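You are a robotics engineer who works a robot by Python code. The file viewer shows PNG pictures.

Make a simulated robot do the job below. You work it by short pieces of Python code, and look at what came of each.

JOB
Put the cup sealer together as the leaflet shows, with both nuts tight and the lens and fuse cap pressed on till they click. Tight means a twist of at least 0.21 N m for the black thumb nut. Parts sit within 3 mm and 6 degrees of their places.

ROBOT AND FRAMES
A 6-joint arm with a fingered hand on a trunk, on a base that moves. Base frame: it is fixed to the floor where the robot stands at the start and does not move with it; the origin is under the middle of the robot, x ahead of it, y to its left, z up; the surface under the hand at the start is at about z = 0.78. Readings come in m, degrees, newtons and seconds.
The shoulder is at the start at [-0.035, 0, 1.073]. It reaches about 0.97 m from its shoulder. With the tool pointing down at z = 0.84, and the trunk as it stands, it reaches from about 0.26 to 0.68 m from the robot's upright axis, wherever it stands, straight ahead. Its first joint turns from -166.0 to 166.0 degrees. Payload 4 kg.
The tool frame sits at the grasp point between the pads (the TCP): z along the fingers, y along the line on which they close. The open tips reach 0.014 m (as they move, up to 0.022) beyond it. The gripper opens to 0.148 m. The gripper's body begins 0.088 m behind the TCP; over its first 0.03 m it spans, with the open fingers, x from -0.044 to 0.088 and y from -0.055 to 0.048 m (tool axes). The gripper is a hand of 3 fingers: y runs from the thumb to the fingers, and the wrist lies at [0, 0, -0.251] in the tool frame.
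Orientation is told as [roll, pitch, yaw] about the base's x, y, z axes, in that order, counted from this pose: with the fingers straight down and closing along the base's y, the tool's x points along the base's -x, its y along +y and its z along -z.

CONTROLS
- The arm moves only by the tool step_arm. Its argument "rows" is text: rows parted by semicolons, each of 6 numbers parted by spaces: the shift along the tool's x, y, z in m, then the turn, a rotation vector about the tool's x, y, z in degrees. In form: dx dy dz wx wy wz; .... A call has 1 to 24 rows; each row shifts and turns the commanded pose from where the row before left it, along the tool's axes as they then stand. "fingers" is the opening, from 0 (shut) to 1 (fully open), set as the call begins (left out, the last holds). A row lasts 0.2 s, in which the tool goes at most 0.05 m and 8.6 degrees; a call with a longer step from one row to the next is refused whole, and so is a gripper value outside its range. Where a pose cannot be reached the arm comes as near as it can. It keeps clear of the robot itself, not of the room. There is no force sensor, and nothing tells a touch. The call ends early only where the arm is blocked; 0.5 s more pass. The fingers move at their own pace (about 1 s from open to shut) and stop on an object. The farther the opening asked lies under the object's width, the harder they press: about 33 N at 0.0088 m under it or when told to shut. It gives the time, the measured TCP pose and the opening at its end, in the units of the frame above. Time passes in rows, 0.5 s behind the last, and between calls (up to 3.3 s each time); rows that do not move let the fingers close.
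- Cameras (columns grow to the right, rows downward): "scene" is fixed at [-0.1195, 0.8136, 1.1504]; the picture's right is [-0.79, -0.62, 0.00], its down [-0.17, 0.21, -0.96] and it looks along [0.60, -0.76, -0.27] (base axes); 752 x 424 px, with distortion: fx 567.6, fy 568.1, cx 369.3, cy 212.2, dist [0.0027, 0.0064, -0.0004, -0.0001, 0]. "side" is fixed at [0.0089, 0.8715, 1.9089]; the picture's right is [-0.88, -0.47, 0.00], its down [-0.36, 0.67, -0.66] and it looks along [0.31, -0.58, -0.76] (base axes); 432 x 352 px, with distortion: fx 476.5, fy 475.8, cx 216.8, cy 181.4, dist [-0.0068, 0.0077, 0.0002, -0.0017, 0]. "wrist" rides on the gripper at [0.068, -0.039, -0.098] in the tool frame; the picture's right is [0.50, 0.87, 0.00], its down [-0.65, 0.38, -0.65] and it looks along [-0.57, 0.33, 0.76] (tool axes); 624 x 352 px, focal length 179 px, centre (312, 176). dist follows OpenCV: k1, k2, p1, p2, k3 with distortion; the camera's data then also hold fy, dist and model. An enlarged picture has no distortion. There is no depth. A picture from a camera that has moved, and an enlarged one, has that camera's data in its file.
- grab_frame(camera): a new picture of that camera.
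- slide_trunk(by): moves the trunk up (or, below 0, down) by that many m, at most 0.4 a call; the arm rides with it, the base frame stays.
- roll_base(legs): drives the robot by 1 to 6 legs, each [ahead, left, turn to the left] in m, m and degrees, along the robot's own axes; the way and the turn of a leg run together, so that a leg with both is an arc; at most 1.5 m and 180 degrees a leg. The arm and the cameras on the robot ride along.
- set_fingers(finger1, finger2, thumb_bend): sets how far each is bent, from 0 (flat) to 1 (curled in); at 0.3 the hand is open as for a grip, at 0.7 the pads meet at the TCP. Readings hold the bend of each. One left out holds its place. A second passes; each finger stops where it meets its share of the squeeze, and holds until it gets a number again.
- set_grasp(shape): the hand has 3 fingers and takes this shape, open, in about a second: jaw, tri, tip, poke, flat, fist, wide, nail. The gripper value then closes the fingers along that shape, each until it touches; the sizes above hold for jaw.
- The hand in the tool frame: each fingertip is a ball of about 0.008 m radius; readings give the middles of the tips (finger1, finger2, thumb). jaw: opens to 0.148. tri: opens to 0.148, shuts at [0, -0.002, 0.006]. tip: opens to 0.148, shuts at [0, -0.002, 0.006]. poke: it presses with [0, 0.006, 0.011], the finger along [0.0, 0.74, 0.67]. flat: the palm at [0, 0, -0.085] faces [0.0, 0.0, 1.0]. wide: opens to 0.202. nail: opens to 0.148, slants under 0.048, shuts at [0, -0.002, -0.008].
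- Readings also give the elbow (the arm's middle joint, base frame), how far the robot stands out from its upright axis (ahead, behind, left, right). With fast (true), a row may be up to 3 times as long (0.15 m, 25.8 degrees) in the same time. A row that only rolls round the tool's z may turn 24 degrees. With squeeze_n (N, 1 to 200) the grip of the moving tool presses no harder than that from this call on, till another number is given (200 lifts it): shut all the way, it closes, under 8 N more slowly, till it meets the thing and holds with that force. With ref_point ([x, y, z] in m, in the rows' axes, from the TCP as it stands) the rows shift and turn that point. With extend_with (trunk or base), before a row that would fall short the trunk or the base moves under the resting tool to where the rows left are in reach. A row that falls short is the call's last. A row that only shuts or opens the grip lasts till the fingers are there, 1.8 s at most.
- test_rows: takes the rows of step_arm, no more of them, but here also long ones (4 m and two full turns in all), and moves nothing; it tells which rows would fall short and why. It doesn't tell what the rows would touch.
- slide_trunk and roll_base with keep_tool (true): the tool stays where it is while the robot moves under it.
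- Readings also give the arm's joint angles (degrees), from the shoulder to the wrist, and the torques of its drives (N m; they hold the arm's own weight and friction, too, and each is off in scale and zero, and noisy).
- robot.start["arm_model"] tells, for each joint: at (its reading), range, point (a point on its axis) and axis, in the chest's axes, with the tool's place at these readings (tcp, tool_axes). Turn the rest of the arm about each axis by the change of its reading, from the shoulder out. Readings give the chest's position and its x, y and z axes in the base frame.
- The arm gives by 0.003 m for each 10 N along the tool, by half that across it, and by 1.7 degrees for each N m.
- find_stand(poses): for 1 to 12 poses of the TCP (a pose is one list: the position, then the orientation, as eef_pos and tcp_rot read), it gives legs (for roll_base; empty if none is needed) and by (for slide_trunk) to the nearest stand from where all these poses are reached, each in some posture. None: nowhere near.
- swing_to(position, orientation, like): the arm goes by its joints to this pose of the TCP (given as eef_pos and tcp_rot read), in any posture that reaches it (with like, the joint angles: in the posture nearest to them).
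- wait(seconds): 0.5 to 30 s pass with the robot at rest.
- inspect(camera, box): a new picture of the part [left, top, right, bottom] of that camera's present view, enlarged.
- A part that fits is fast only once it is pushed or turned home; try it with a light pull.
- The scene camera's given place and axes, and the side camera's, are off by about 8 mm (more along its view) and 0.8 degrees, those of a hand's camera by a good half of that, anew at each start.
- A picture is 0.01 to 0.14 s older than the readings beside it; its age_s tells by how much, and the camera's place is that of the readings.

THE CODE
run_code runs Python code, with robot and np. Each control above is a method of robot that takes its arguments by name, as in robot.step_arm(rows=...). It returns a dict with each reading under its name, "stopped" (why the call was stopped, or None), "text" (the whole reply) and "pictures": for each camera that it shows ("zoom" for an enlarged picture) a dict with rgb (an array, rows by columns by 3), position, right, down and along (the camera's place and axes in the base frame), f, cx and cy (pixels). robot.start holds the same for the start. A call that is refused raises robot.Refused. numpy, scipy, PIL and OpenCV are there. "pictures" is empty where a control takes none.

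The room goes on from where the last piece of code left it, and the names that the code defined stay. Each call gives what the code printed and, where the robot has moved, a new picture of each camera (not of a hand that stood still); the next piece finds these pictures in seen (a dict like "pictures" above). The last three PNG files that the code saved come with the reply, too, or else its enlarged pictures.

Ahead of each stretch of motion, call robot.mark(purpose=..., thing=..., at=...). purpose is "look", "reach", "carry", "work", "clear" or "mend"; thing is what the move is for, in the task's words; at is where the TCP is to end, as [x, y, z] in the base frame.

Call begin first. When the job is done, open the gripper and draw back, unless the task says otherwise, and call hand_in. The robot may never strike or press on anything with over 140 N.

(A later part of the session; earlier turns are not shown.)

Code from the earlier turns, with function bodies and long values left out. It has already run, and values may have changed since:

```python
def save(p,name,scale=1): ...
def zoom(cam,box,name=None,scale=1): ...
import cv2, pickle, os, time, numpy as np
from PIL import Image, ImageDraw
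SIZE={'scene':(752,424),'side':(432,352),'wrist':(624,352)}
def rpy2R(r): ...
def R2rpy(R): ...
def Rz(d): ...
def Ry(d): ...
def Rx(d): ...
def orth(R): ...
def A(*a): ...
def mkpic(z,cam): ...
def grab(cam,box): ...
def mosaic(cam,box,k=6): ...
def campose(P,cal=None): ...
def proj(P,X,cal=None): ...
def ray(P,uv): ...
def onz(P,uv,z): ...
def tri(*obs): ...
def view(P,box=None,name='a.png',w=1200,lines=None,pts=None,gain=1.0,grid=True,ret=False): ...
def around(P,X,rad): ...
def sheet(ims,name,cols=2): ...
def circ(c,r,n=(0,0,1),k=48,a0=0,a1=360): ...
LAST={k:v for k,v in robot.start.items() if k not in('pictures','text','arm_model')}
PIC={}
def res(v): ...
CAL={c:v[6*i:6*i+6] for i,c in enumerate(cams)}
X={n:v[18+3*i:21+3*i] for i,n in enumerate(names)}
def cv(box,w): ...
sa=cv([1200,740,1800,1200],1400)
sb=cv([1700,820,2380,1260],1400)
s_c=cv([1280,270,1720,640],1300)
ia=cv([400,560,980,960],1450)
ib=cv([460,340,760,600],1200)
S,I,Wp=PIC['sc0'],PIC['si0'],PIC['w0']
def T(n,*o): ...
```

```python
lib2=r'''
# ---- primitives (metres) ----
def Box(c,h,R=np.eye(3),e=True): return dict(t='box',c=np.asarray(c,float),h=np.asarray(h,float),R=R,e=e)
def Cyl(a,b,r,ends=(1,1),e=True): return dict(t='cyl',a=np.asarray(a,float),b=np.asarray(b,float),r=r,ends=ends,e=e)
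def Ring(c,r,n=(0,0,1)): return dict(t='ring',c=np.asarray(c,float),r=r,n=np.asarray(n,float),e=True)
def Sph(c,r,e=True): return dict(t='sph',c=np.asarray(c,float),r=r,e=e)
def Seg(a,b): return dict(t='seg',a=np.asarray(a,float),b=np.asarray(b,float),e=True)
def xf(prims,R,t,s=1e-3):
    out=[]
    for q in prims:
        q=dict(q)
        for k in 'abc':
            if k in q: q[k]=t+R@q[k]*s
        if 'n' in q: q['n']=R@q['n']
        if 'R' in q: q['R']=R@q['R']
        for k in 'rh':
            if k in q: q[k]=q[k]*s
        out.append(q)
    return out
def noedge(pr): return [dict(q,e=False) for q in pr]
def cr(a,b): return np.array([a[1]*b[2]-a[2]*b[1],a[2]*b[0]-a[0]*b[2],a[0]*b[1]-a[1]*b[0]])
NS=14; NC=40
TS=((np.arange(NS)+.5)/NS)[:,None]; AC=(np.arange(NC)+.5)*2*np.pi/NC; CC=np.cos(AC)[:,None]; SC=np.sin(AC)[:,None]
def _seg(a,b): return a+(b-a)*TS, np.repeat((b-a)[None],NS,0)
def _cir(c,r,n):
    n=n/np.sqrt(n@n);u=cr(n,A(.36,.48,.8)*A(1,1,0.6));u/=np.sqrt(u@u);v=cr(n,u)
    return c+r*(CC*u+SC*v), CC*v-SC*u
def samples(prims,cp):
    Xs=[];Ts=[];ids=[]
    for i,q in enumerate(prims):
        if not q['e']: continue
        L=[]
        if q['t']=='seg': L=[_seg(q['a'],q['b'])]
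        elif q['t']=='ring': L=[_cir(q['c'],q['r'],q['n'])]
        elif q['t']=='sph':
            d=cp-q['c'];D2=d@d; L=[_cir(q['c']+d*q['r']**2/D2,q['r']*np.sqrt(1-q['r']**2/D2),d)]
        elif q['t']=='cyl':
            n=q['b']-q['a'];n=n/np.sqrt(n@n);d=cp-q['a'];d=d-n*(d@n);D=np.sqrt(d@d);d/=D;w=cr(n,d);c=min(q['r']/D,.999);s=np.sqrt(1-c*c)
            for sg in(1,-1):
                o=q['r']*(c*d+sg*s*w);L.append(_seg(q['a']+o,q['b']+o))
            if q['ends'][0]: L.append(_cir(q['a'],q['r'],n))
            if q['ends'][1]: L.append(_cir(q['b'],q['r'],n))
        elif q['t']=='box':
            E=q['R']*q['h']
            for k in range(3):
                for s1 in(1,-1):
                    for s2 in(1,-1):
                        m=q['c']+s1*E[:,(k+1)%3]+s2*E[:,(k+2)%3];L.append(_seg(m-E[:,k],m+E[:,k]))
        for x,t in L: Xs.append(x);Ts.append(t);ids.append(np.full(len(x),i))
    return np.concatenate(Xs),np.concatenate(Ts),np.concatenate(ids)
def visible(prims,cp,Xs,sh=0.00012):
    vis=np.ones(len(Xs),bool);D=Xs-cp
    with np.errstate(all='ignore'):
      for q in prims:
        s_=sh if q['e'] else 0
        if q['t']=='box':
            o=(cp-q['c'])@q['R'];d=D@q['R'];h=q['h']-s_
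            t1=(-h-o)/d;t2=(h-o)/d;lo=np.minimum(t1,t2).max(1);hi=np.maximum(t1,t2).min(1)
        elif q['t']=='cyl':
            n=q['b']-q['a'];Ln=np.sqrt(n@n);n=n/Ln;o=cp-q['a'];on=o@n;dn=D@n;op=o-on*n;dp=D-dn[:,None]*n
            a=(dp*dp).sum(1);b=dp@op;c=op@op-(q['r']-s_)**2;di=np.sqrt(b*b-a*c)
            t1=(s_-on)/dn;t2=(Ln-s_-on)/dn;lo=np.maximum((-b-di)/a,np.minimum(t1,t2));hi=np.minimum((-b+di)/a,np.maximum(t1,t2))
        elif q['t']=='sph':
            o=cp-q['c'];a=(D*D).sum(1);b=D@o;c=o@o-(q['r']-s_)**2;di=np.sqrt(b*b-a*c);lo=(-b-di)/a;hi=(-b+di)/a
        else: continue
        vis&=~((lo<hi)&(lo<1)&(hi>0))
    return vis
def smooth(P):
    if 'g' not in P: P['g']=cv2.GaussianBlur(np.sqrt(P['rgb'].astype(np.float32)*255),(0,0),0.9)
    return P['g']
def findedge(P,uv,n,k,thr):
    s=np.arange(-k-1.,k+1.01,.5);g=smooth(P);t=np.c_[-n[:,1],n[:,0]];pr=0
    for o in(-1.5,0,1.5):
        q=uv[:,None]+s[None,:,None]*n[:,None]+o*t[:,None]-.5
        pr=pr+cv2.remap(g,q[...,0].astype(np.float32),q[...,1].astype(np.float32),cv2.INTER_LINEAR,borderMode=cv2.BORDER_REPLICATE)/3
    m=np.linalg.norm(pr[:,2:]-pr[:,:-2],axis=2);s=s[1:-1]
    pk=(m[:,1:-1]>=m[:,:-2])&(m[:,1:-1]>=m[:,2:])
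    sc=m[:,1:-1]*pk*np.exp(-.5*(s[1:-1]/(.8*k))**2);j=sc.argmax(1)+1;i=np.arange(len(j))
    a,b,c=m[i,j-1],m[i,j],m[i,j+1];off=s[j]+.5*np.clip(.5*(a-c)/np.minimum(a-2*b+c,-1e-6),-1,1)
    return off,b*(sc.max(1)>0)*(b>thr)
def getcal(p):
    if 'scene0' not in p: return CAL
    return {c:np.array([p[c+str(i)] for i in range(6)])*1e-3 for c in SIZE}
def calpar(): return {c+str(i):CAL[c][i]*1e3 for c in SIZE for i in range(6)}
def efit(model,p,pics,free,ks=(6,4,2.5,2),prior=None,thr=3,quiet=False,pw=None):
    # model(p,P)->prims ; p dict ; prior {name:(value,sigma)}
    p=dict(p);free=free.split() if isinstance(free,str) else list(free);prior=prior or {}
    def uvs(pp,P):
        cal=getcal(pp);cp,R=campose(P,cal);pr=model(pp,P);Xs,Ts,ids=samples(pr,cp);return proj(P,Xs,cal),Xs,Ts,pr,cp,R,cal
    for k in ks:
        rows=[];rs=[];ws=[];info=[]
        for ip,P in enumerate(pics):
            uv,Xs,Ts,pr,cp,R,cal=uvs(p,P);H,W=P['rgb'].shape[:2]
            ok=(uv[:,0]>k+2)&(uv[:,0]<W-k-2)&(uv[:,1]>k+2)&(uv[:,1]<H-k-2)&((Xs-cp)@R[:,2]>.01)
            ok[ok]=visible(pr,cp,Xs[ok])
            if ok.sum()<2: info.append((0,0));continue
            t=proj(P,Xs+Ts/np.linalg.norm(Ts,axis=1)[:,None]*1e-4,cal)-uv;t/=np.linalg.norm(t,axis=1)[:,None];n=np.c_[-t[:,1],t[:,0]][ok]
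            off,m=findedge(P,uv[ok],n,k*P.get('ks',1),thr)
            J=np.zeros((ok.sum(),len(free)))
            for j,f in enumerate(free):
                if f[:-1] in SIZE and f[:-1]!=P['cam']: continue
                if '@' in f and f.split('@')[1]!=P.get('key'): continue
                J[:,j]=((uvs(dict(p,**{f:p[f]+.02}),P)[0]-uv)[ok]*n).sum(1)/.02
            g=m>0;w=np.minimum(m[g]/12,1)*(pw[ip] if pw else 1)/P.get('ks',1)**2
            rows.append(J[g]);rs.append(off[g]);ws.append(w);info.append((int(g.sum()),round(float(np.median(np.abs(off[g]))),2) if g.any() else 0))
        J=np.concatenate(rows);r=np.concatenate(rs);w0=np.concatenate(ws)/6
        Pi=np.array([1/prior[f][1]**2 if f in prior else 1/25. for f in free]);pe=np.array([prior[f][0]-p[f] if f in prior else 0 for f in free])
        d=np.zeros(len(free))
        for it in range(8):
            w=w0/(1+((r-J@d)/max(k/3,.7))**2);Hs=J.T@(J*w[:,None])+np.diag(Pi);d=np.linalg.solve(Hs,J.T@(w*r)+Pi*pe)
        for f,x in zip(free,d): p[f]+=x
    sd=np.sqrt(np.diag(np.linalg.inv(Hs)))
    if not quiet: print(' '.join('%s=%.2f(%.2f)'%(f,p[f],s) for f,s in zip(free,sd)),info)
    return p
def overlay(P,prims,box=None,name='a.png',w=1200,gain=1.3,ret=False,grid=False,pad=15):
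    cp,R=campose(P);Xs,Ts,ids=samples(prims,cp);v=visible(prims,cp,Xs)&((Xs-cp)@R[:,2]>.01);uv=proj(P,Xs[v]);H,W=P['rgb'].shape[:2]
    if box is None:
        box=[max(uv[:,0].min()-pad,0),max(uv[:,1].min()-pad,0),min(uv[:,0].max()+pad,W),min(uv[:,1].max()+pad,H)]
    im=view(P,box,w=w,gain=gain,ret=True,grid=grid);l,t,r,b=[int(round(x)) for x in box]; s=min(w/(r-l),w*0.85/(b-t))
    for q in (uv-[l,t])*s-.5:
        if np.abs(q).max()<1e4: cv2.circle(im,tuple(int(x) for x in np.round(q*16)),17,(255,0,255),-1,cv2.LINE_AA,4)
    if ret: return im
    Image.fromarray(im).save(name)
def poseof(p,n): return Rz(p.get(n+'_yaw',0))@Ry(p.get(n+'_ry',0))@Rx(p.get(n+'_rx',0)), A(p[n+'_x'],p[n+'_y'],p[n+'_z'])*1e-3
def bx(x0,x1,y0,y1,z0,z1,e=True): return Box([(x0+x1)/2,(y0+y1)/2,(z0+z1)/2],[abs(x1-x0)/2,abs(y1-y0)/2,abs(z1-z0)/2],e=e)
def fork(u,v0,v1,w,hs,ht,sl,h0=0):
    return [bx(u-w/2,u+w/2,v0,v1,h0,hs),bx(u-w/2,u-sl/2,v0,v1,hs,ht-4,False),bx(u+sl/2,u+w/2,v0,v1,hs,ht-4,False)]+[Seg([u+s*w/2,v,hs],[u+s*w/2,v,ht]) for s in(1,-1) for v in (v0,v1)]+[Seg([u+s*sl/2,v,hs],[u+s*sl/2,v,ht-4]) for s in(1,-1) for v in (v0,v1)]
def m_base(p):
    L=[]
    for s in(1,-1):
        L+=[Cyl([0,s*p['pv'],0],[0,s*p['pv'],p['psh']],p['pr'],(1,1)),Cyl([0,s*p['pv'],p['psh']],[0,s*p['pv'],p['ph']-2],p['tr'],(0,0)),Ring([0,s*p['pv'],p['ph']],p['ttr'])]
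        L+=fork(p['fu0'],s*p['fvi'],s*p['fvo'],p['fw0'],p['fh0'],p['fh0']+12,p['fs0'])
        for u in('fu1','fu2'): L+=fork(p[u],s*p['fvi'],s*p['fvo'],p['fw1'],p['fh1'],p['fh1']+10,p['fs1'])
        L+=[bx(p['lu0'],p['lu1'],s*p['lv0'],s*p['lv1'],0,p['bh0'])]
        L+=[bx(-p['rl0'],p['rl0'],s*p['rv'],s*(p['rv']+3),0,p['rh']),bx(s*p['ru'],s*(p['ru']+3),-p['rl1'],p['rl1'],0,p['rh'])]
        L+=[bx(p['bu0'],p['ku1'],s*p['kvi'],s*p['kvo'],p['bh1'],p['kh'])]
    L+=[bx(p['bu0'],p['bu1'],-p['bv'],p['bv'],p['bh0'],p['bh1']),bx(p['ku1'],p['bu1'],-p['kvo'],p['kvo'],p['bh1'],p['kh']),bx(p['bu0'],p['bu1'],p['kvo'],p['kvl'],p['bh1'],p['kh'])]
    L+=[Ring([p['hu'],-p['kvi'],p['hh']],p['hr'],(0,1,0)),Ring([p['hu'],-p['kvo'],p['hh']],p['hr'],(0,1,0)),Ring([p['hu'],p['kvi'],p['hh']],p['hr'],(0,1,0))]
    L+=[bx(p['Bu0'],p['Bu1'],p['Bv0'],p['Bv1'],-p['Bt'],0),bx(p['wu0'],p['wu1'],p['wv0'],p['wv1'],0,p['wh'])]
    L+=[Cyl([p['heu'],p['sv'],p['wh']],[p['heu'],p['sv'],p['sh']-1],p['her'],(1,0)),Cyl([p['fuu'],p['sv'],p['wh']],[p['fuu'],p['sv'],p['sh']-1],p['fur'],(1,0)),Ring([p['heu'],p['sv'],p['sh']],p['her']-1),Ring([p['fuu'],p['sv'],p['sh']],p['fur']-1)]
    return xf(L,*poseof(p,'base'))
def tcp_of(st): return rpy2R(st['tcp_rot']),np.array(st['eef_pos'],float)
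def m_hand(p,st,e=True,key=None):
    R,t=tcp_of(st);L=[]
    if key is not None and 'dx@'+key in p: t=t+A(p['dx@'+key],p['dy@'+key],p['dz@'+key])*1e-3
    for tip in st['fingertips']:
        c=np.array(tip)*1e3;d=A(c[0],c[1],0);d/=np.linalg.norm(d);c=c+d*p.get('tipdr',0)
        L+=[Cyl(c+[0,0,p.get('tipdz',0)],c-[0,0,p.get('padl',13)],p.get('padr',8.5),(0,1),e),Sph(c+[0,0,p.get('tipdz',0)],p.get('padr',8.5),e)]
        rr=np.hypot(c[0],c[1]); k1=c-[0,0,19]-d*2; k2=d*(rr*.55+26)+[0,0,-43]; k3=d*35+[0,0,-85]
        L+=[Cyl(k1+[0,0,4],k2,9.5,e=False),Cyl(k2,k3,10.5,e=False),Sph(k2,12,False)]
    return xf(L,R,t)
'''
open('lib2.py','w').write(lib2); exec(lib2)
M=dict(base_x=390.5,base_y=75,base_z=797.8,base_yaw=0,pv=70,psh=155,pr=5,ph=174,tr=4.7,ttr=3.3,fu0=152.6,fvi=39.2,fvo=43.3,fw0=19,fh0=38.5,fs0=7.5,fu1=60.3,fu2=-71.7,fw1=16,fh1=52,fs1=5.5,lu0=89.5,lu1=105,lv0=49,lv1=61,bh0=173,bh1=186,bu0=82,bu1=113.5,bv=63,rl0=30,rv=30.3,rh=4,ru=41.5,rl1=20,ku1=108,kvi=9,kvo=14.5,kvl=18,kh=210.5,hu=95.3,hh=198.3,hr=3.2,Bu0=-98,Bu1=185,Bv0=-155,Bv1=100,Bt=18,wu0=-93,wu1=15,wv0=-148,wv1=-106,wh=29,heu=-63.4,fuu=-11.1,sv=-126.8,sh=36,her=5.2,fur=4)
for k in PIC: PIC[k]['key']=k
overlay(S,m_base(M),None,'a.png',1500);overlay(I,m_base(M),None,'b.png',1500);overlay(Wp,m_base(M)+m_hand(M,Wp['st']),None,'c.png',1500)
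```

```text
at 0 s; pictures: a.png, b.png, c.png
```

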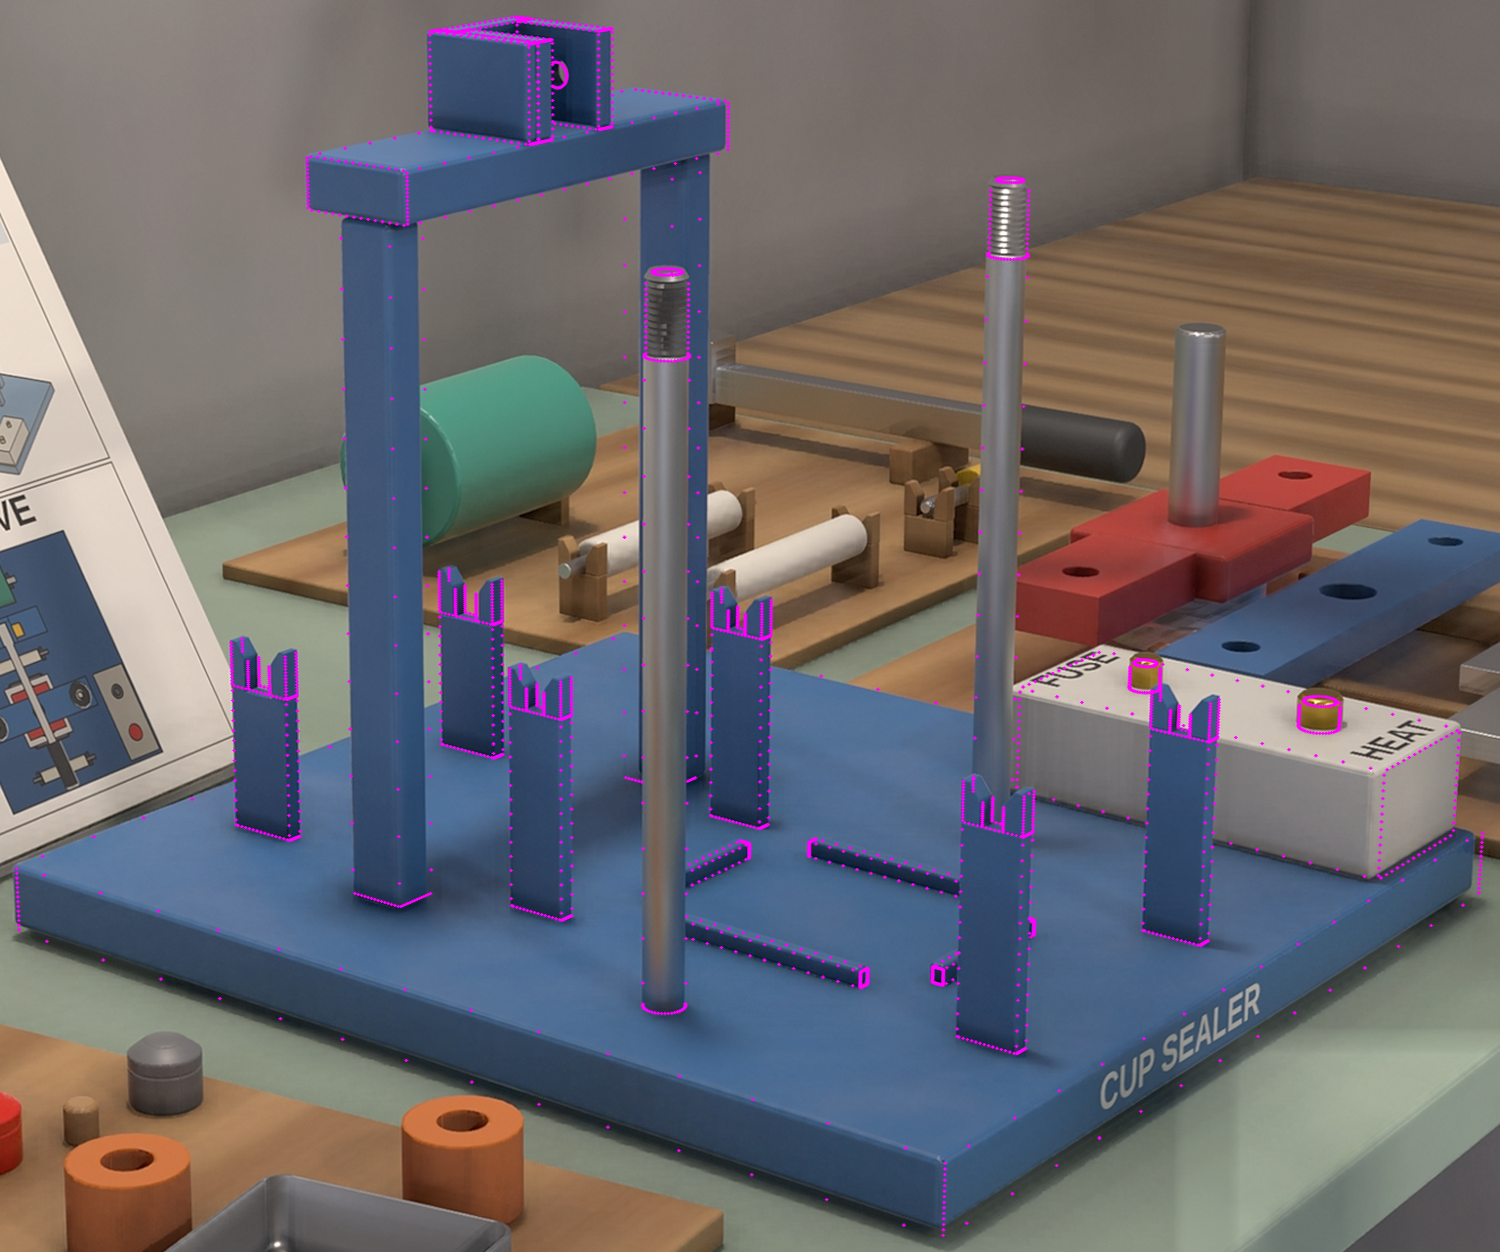

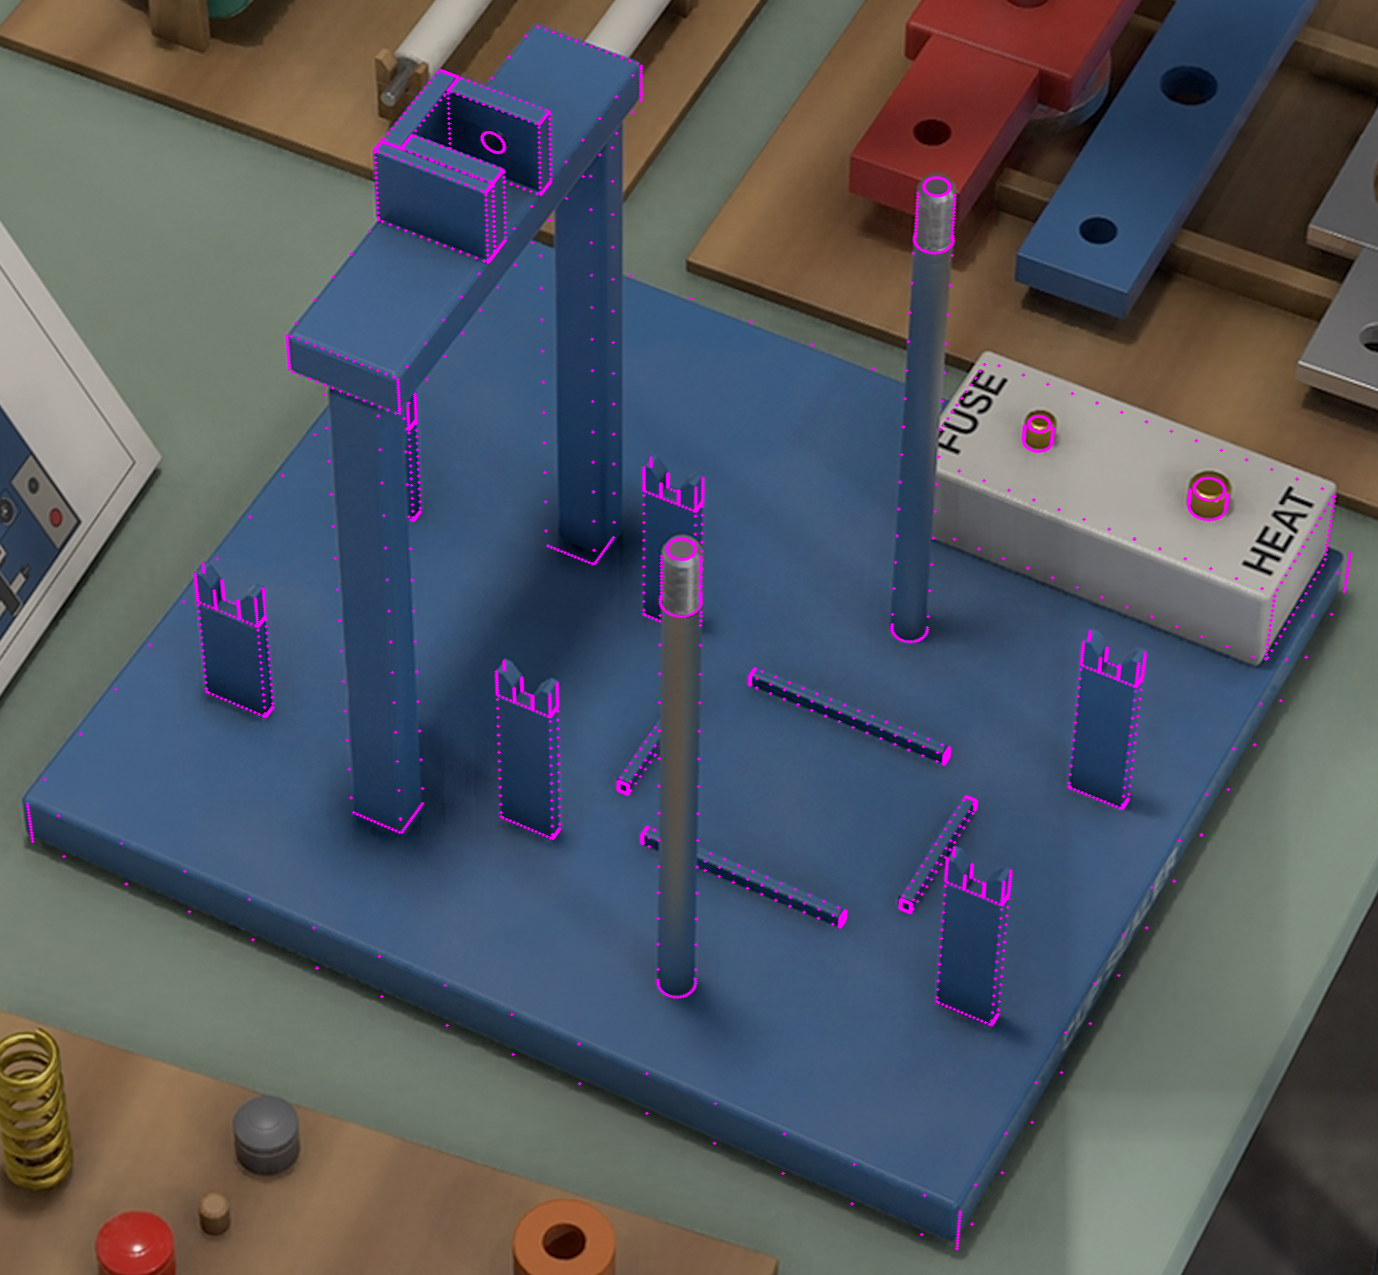

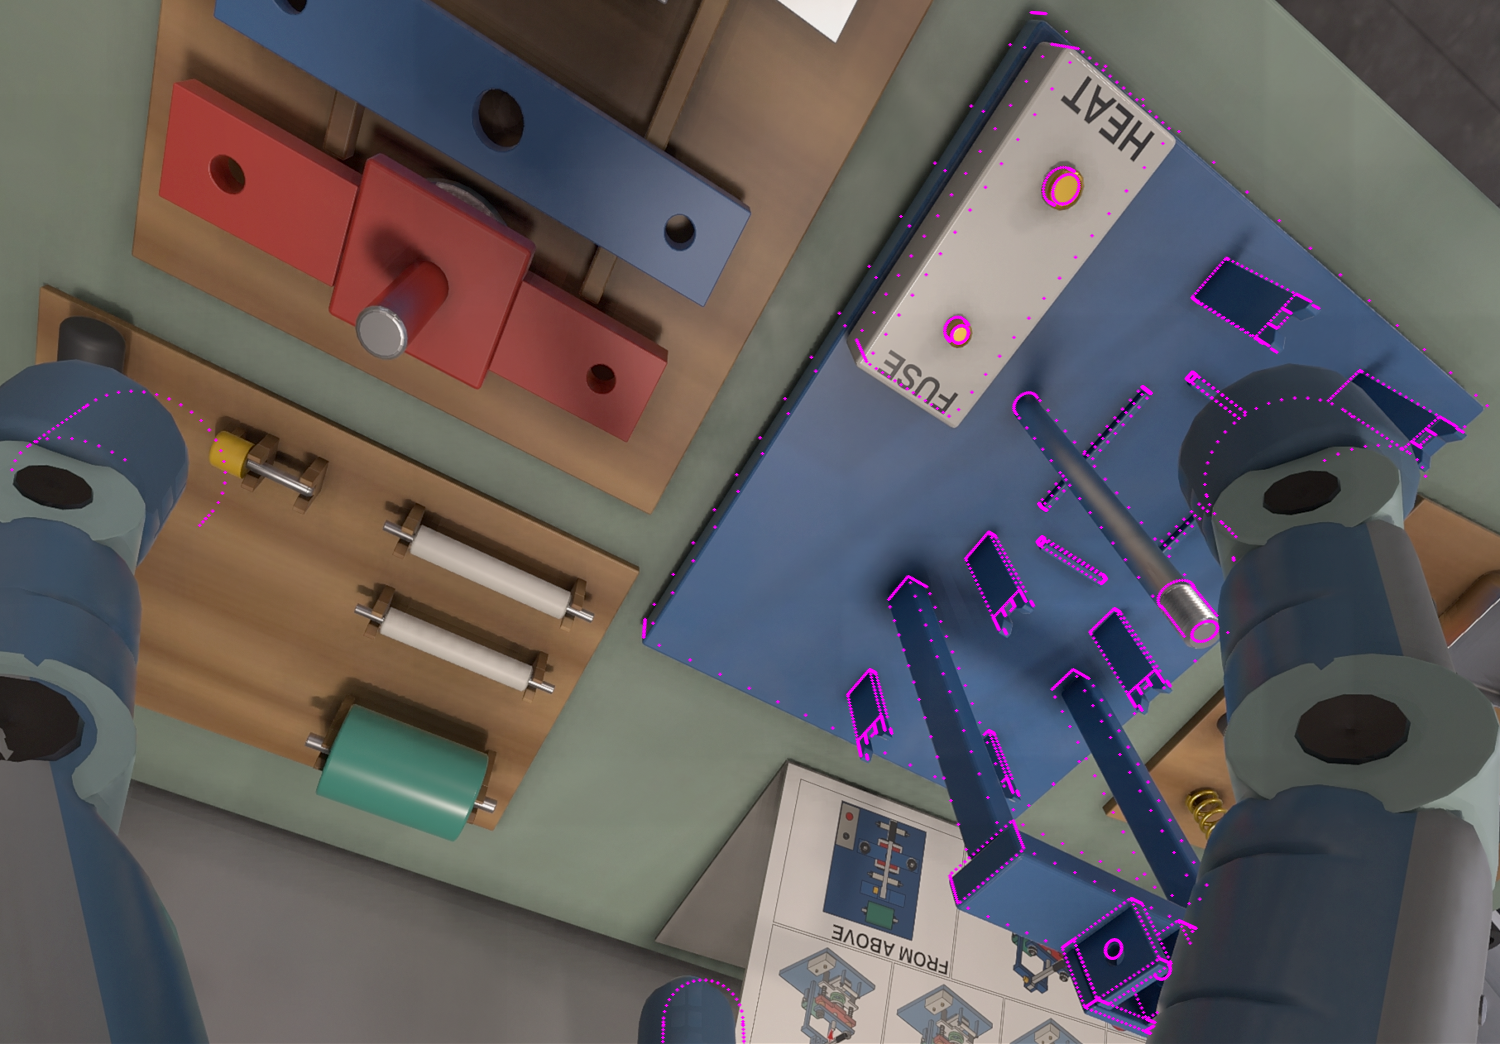

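```python
ta=cv([1300,540,2080,900],1500); tb=cv([230,630,780,1200],1400); tc=cv([370,60,880,430],1500)
T('roll N',(I,tc(142,825)),(Wp,tb(792,1029)))
T('r1 N',(I,tc(515,1017)),(Wp,tb(939,733)),(S,ta(446,469)))
T('r1 F',(I,tc(765,692)),(Wp,tb(440,528)))
T('r2 F',(I,tc(991,770)),(Wp,tb(513,319)))
T('pin tip',(I,tc(1067,670)),(Wp,tb(330,237)),(S,ta(1060,363)))
T('lever top NF corner',(I,tc(603,131)),(S,ta(697,83)))
T('lever end',(I,tc(1385,430)),(S,ta(1412,272)))
print(onz(Wp,tb(318,858),0.8155),onz(Wp,tb(1038,553),0.801),onz(Wp,tb(92,125),0.803))
view(S,[1900,540,2740,1080],'a.png',1500,gain=1.3)
view(S,[200,1020,1540,1800],'b.png',1500,gain=1.3)
PIC['sch0']=mosaic('scene',[395,55,500,112]);PIC['sih0']=mosaic('side',[222,55,292,110])
for k in PIC: PIC[k]['key']=k
sheet([overlay(PIC[k],m_hand(M,LAST),None,w=750,ret=True) for k in('sch0','sih0')],'c.png')
```

```text
roll N [ 0.7039 -0.1051  0.8198] [np.float64(0.24), np.float64(0.24)]
r1 N [ 0.6243 -0.1076  0.8027] [np.float64(0.4), np.float64(0.61), np.float64(0.59)]
r1 F [ 0.6276 -0.2114  0.8025] [np.float64(0.5), np.float64(0.5)]
r2 F [ 0.578  -0.2126  0.8019] [np.float64(0.3), np.float64(0.3)]
pin tip [ 0.579  -0.2459  0.8009] [np.float64(0.49), np.float64(0.82), np.float64(0.54)]
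lever top NF corner [ 0.7302 -0.3285  0.8209] [np.float64(0.54), np.float64(0.54)]
lever end [ 0.5535 -0.3382  0.8042] [np.float64(0.6), np.float64(0.6)]
[ 0.7114 -0.2097  0.8155] [ 0.576  -0.1082  0.801 ] [ 0.5786 -0.2857  0.803 ]
at 0 s; pictures: a.png, b.png, c.png
```

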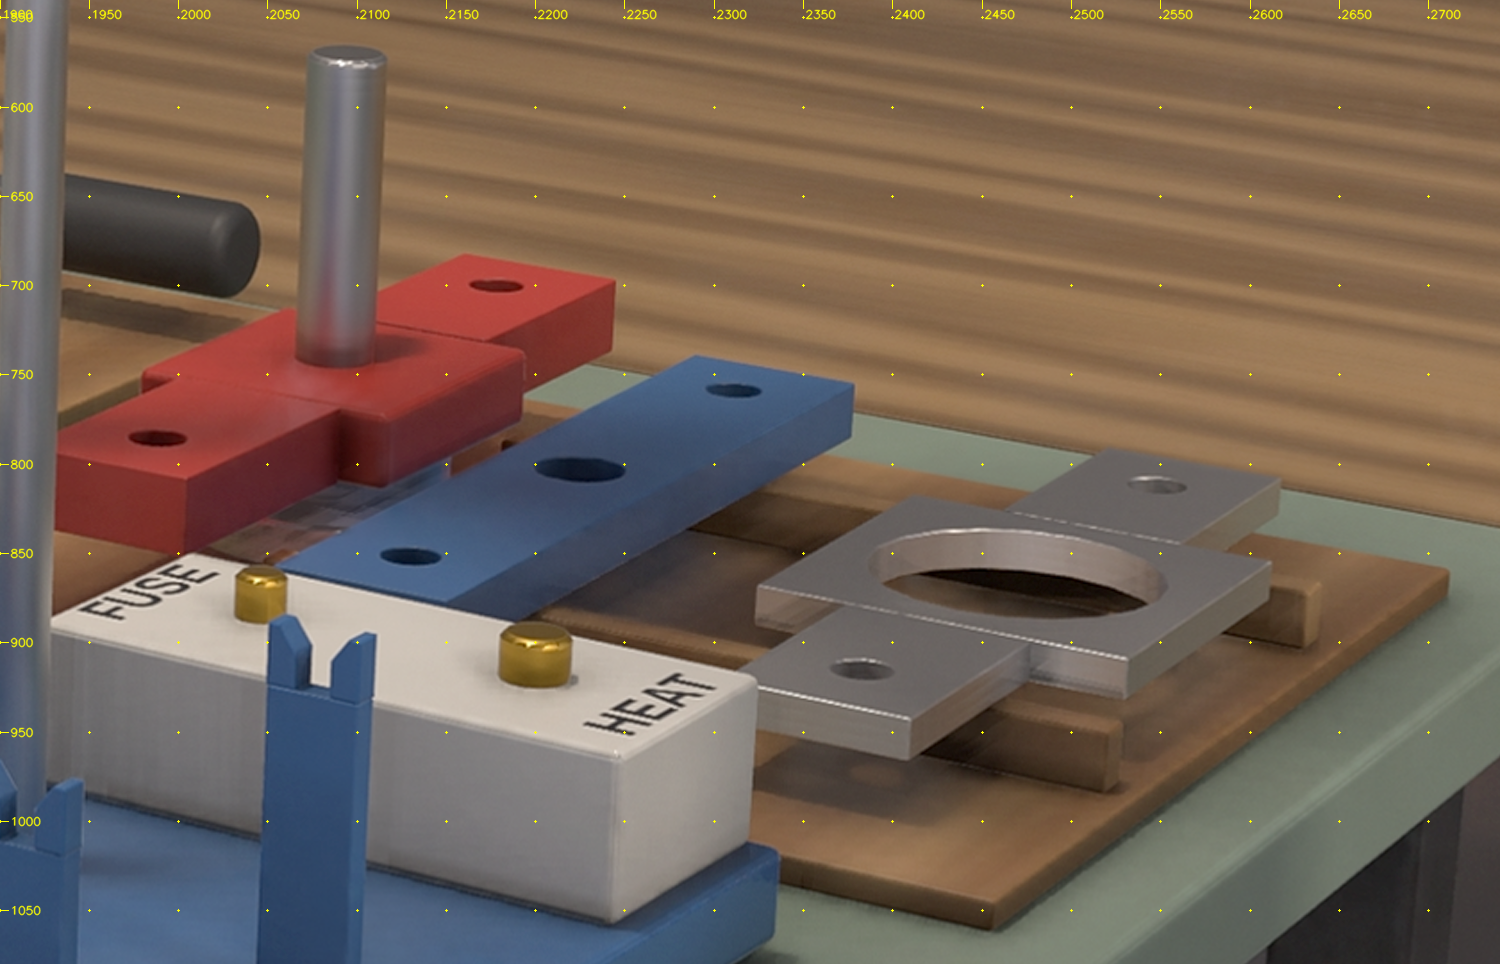

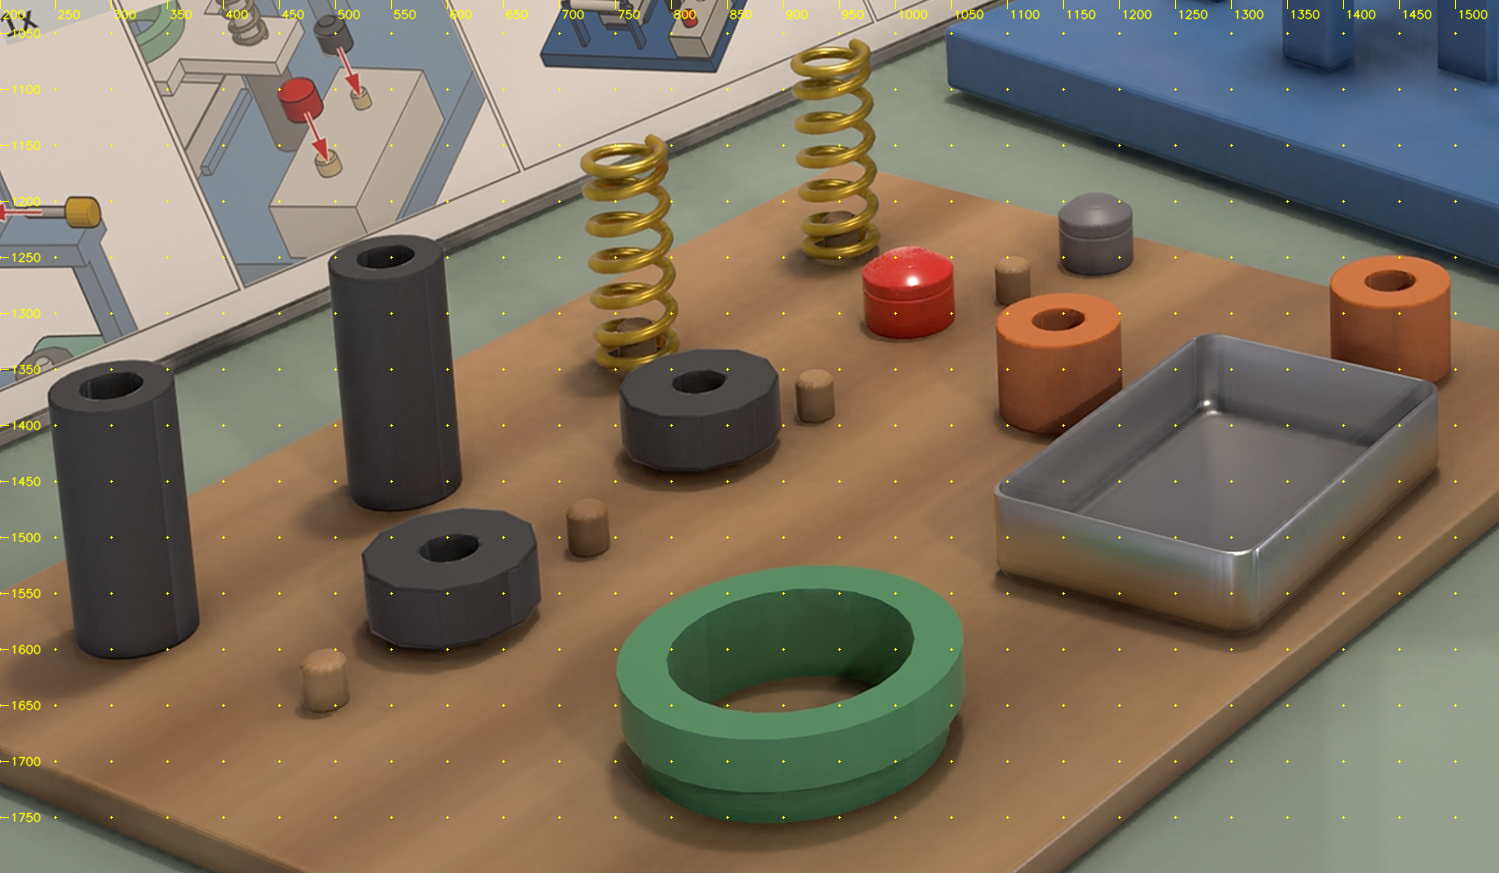

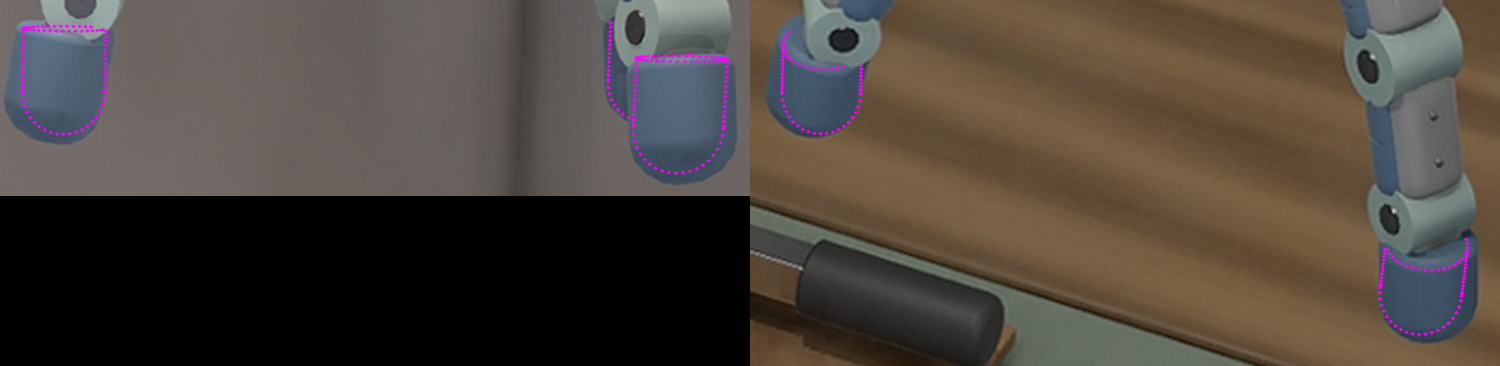

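```python
lib3=r'''
def m_hand(p,st,e=True,key=None,tilt=None):
    R,t=tcp_of(st);L=[]
    for tip in st['fingertips']:
        c=np.array(tip)*1e3;d=A(c[0],c[1],0);rr=np.linalg.norm(d);d/=rr;c=c+d*p.get('tipdr',0)+[0,0,p.get('tipdz',0)]
        a=np.radians(p.get('padt',7)*max(rr-30,0)/52 if tilt is None else tilt);ax=d*np.sin(a)+[0,0,np.cos(a)]
        L+=[Cyl(c,c-ax*p.get('padl',13),p.get('padr',9.7),(0,1),e),Sph(c,p.get('padr',9.7),e)]
        k1=c-ax*18; k2=d*(rr*.55+22)+[0,0,-43]; k3=d*35+[0,0,-85]
        L+=[Cyl(k1,k2,10,e=False),Sph(k1,10.5,False),Cyl(k2,k3,11,e=False),Sph(k2,13,False)]
    return xf(L,R,t)
def tube(r,h,ri): return [Cyl([0,0,0],[0,0,h],r),Ring([0,0,h],ri)]
def local(p,k):
    if k=='sp': return tube(p['sp_r'],p['sp_h'],p['sp_ri'])
    if k=='nut': return tube(p['nut_r'],p['nut_h'],p['nut_ri'])
    if k=='sl': return tube(p['sl_r'],p['sl_h'],p['sl_ri'])
    if k=='ring': return [Cyl([0,0,p['ring_h0']],[0,0,p['ring_h']],p['ring_r']),Cyl([0,0,0],[0,0,p['ring_h0']],p['ring_r0'],(1,0)),Ring([0,0,p['ring_h']],p['ring_ri'])]
    if k=='spr': return [Cyl([0,0,0],[0,0,p['spr_h']],p['spr_r'],(0,0))]
    if k in('lens','cap'): return [Cyl([0,0,0],[0,0,p[k+'_h']],p[k+'_r'],(1,1))]
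    if k=='pan':
        a,b,h,c=p['pan_a'],p['pan_b'],p['pan_h'],5
        return [bx(-a+1,a-1,-b+1,b-1,0.5,h-.5,False)]+[Seg([s*a,-b+c,z],[s*a,b-c,z]) for s in(1,-1) for z in(1,h)]+[Seg([-a+c,s*b,z],[a-c,s*b,z]) for s in(1,-1) for z in(1,h)]
    if k=='gry':
        t=p['gry_t'];return [bx(-p['gry_a'],p['gry_a'],-p['gry_b'],p['gry_b'],-t,0),Ring([0,0,0],p['gry_R'])]+sum([[bx(-p['gry_w'],p['gry_w'],s*p['gry_b'],s*p['gry_l'],-t,0),Ring([0,s*p['pv'],0],p['gry_ri'])] for s in(1,-1)],[])
    if k=='blu':
        t=p['blu_t'];return [bx(-p['blu_w'],p['blu_w'],-p['blu_l'],p['blu_l'],-t,0),Ring([0,0,0],p['blu_R'])]+[Ring([0,s*p['pv'],0],p['blu_ri']) for s in(1,-1)]
    if k=='red':
        t=p['red_t'];return [bx(-p['red_a'],p['red_a'],-p['red_b'],p['red_b'],-t,0),Cyl([0,0,0],[0,0,p['red_sh']],p['red_sr']),Cyl([0,0,-t],[0,0,-p['red_d']],p['red_dr'],(0,1),False)]+sum([[bx(-p['red_w'],p['red_w'],s*p['red_b'],s*p['red_l'],-t,0),Ring([0,s*p['pv'],0],p['red_ri'])] for s in(1,-1)],[])
    if k in('roll','r'): return [Cyl([0,-p[k+'_l'],0],[0,p[k+'_l'],0],p[k+'_r'])]+[Cyl([0,s*p[k+'_l'],0],[0,s*p[k+'_al'],0],p[k+'_ar'],(0,1)) for s in(1,-1)]
    if k=='pin': return [Cyl([0,-p['pin_hl'],0],[0,0,0],p['pin_hr']),Cyl([0,0,0],[0,p['pin_l'],0],p['pin_r'],(0,0))]
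    if k=='lev': return [bx(-p['lev_a0'],p['lev_a1'],-p['lev_b'],p['lev_b'],-p['lev_c0'],p['lev_c1']),Ring([0,p['lev_b'],0],p['lev_hr'],(0,1,0)),Ring([0,-p['lev_b'],0],p['lev_hr'],(0,1,0)),bx(-p['lev_l0'],-p['lev_a0'],-p['lev_w'],p['lev_w'],-p['lev_t'],p['lev_t']),Cyl([-p['lev_l0'],0,0],[-p['lev_l1'],0,0],p['lev_r'])]
KIND=dict(spA='sp',spB='sp',nutA='nut',nutB='nut',slA='sl',slB='sl',ring='ring',sprA='spr',sprB='spr',lens='lens',cap='cap',pan='pan',gry='gry',blu='blu',red='red',roll='roll',r1='r',r2='r',pin='pin',lev='lev')
def m_part(p,n): return xf(local(p,KIND[n]),*poseof(p,n))
def setpose(p,n,x,y,z,yaw=0,ry=0,rx=0): p.update({n+'_x':x,n+'_y':y,n+'_z':z,n+'_yaw':yaw,n+'_ry':ry,n+'_rx':rx})
def fp(n,w='x y z'): return [n+'_'+k for k in w.split()]
'''
open('lib3.py','w').write(lib3); exec(lib3)
M.update(sp_r=11,sp_h=51.5,sp_ri=5.6,nut_r=16.7,nut_h=15,nut_ri=5.5,sl_r=14,sl_h=21.5,sl_ri=5.6,ring_h0=8,ring_h=19,ring_r=31.5,ring_r0=28,ring_ri=22.5,spr_h=48,spr_r=9.3,lens_h=12,lens_r=10.7,cap_h=12,cap_r=9,pan_a=29,pan_b=40,pan_h=18,gry_t=8,gry_a=36,gry_b=36,gry_R=28.5,gry_w=20,gry_l=90,gry_ri=5.7,blu_t=12,blu_w=18,blu_l=90,blu_R=8.5,blu_ri=5.7,red_t=16,red_a=27,red_b=29,red_sh=62,red_sr=7.5,red_d=35,red_dr=24,red_w=18,red_l=90,red_ri=5.7,roll_l=38,roll_r=27,roll_al=52,roll_ar=3.3,r_l=38,r_r=7,r_al=52,r_ar=2.5,pin_hl=15,pin_hr=8,pin_l=30,pin_r=2.7,lev_a0=12,lev_a1=12,lev_b=8,lev_c0=12,lev_c1=12,lev_hr=3,lev_l0=135,lev_l1=190,lev_w=6,lev_t=6,lev_r=10)
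M.update(lv0=51,lv1=63,lu0=90,lu1=104,Bt=15,Bu0=-96,Bv0=-153,wu0=-90.5,wu1=13,wv0=-150,wv1=-104,wh=29,sh=37.5)
for n in('spA','spB','nutA','nutB','slA','slB','ring','sprA','sprB','lens','cap'): setpose(M,n,X[n][0]*1e3,X[n][1]*1e3,784.3)
pc=np.mean([onz(S,cv([200,1020,1540,1800],1500)(*q),0.802) for q in((990,490),(1205,332),(1445,385),(1243,558))],0);print(pc)
setpose(M,'pan',pc[0]*1e3,pc[1]*1e3,784.3,7.6)
setpose(M,'gry',317.9,-226.2,803.1,1.3);setpose(M,'blu',408.4,-224.2,807.2,1.5);setpose(M,'red',465.4,-227.2,819.3,1.4)
setpose(M,'roll',705.5,-157.3,819.5,1.8);setpose(M,'r1',626,-159.5,802.5,1.8);setpose(M,'r2',576.4,-160.6,802.3,1.8);setpose(M,'pin',580,-274,802,1.8);setpose(M,'lev',742.5,-335.5,807.5,1.3)
def m_all(p,P): return m_base(p)+sum([m_part(p,n) for n in KIND],[])+m_hand(p,P['st'])
overlay(S,m_all(M,S),[1300,520,2700,1100],'a.png',1600);overlay(I,m_all(M,I),[60,60,1300,1480],'b.png',1800);overlay(S,m_all(M,S),[200,1020,1540,1800],'c.png',1500)
```

```text
[0.3581 0.306  0.802 ]
at 0 s; pictures: a.png, b.png, c.png
```

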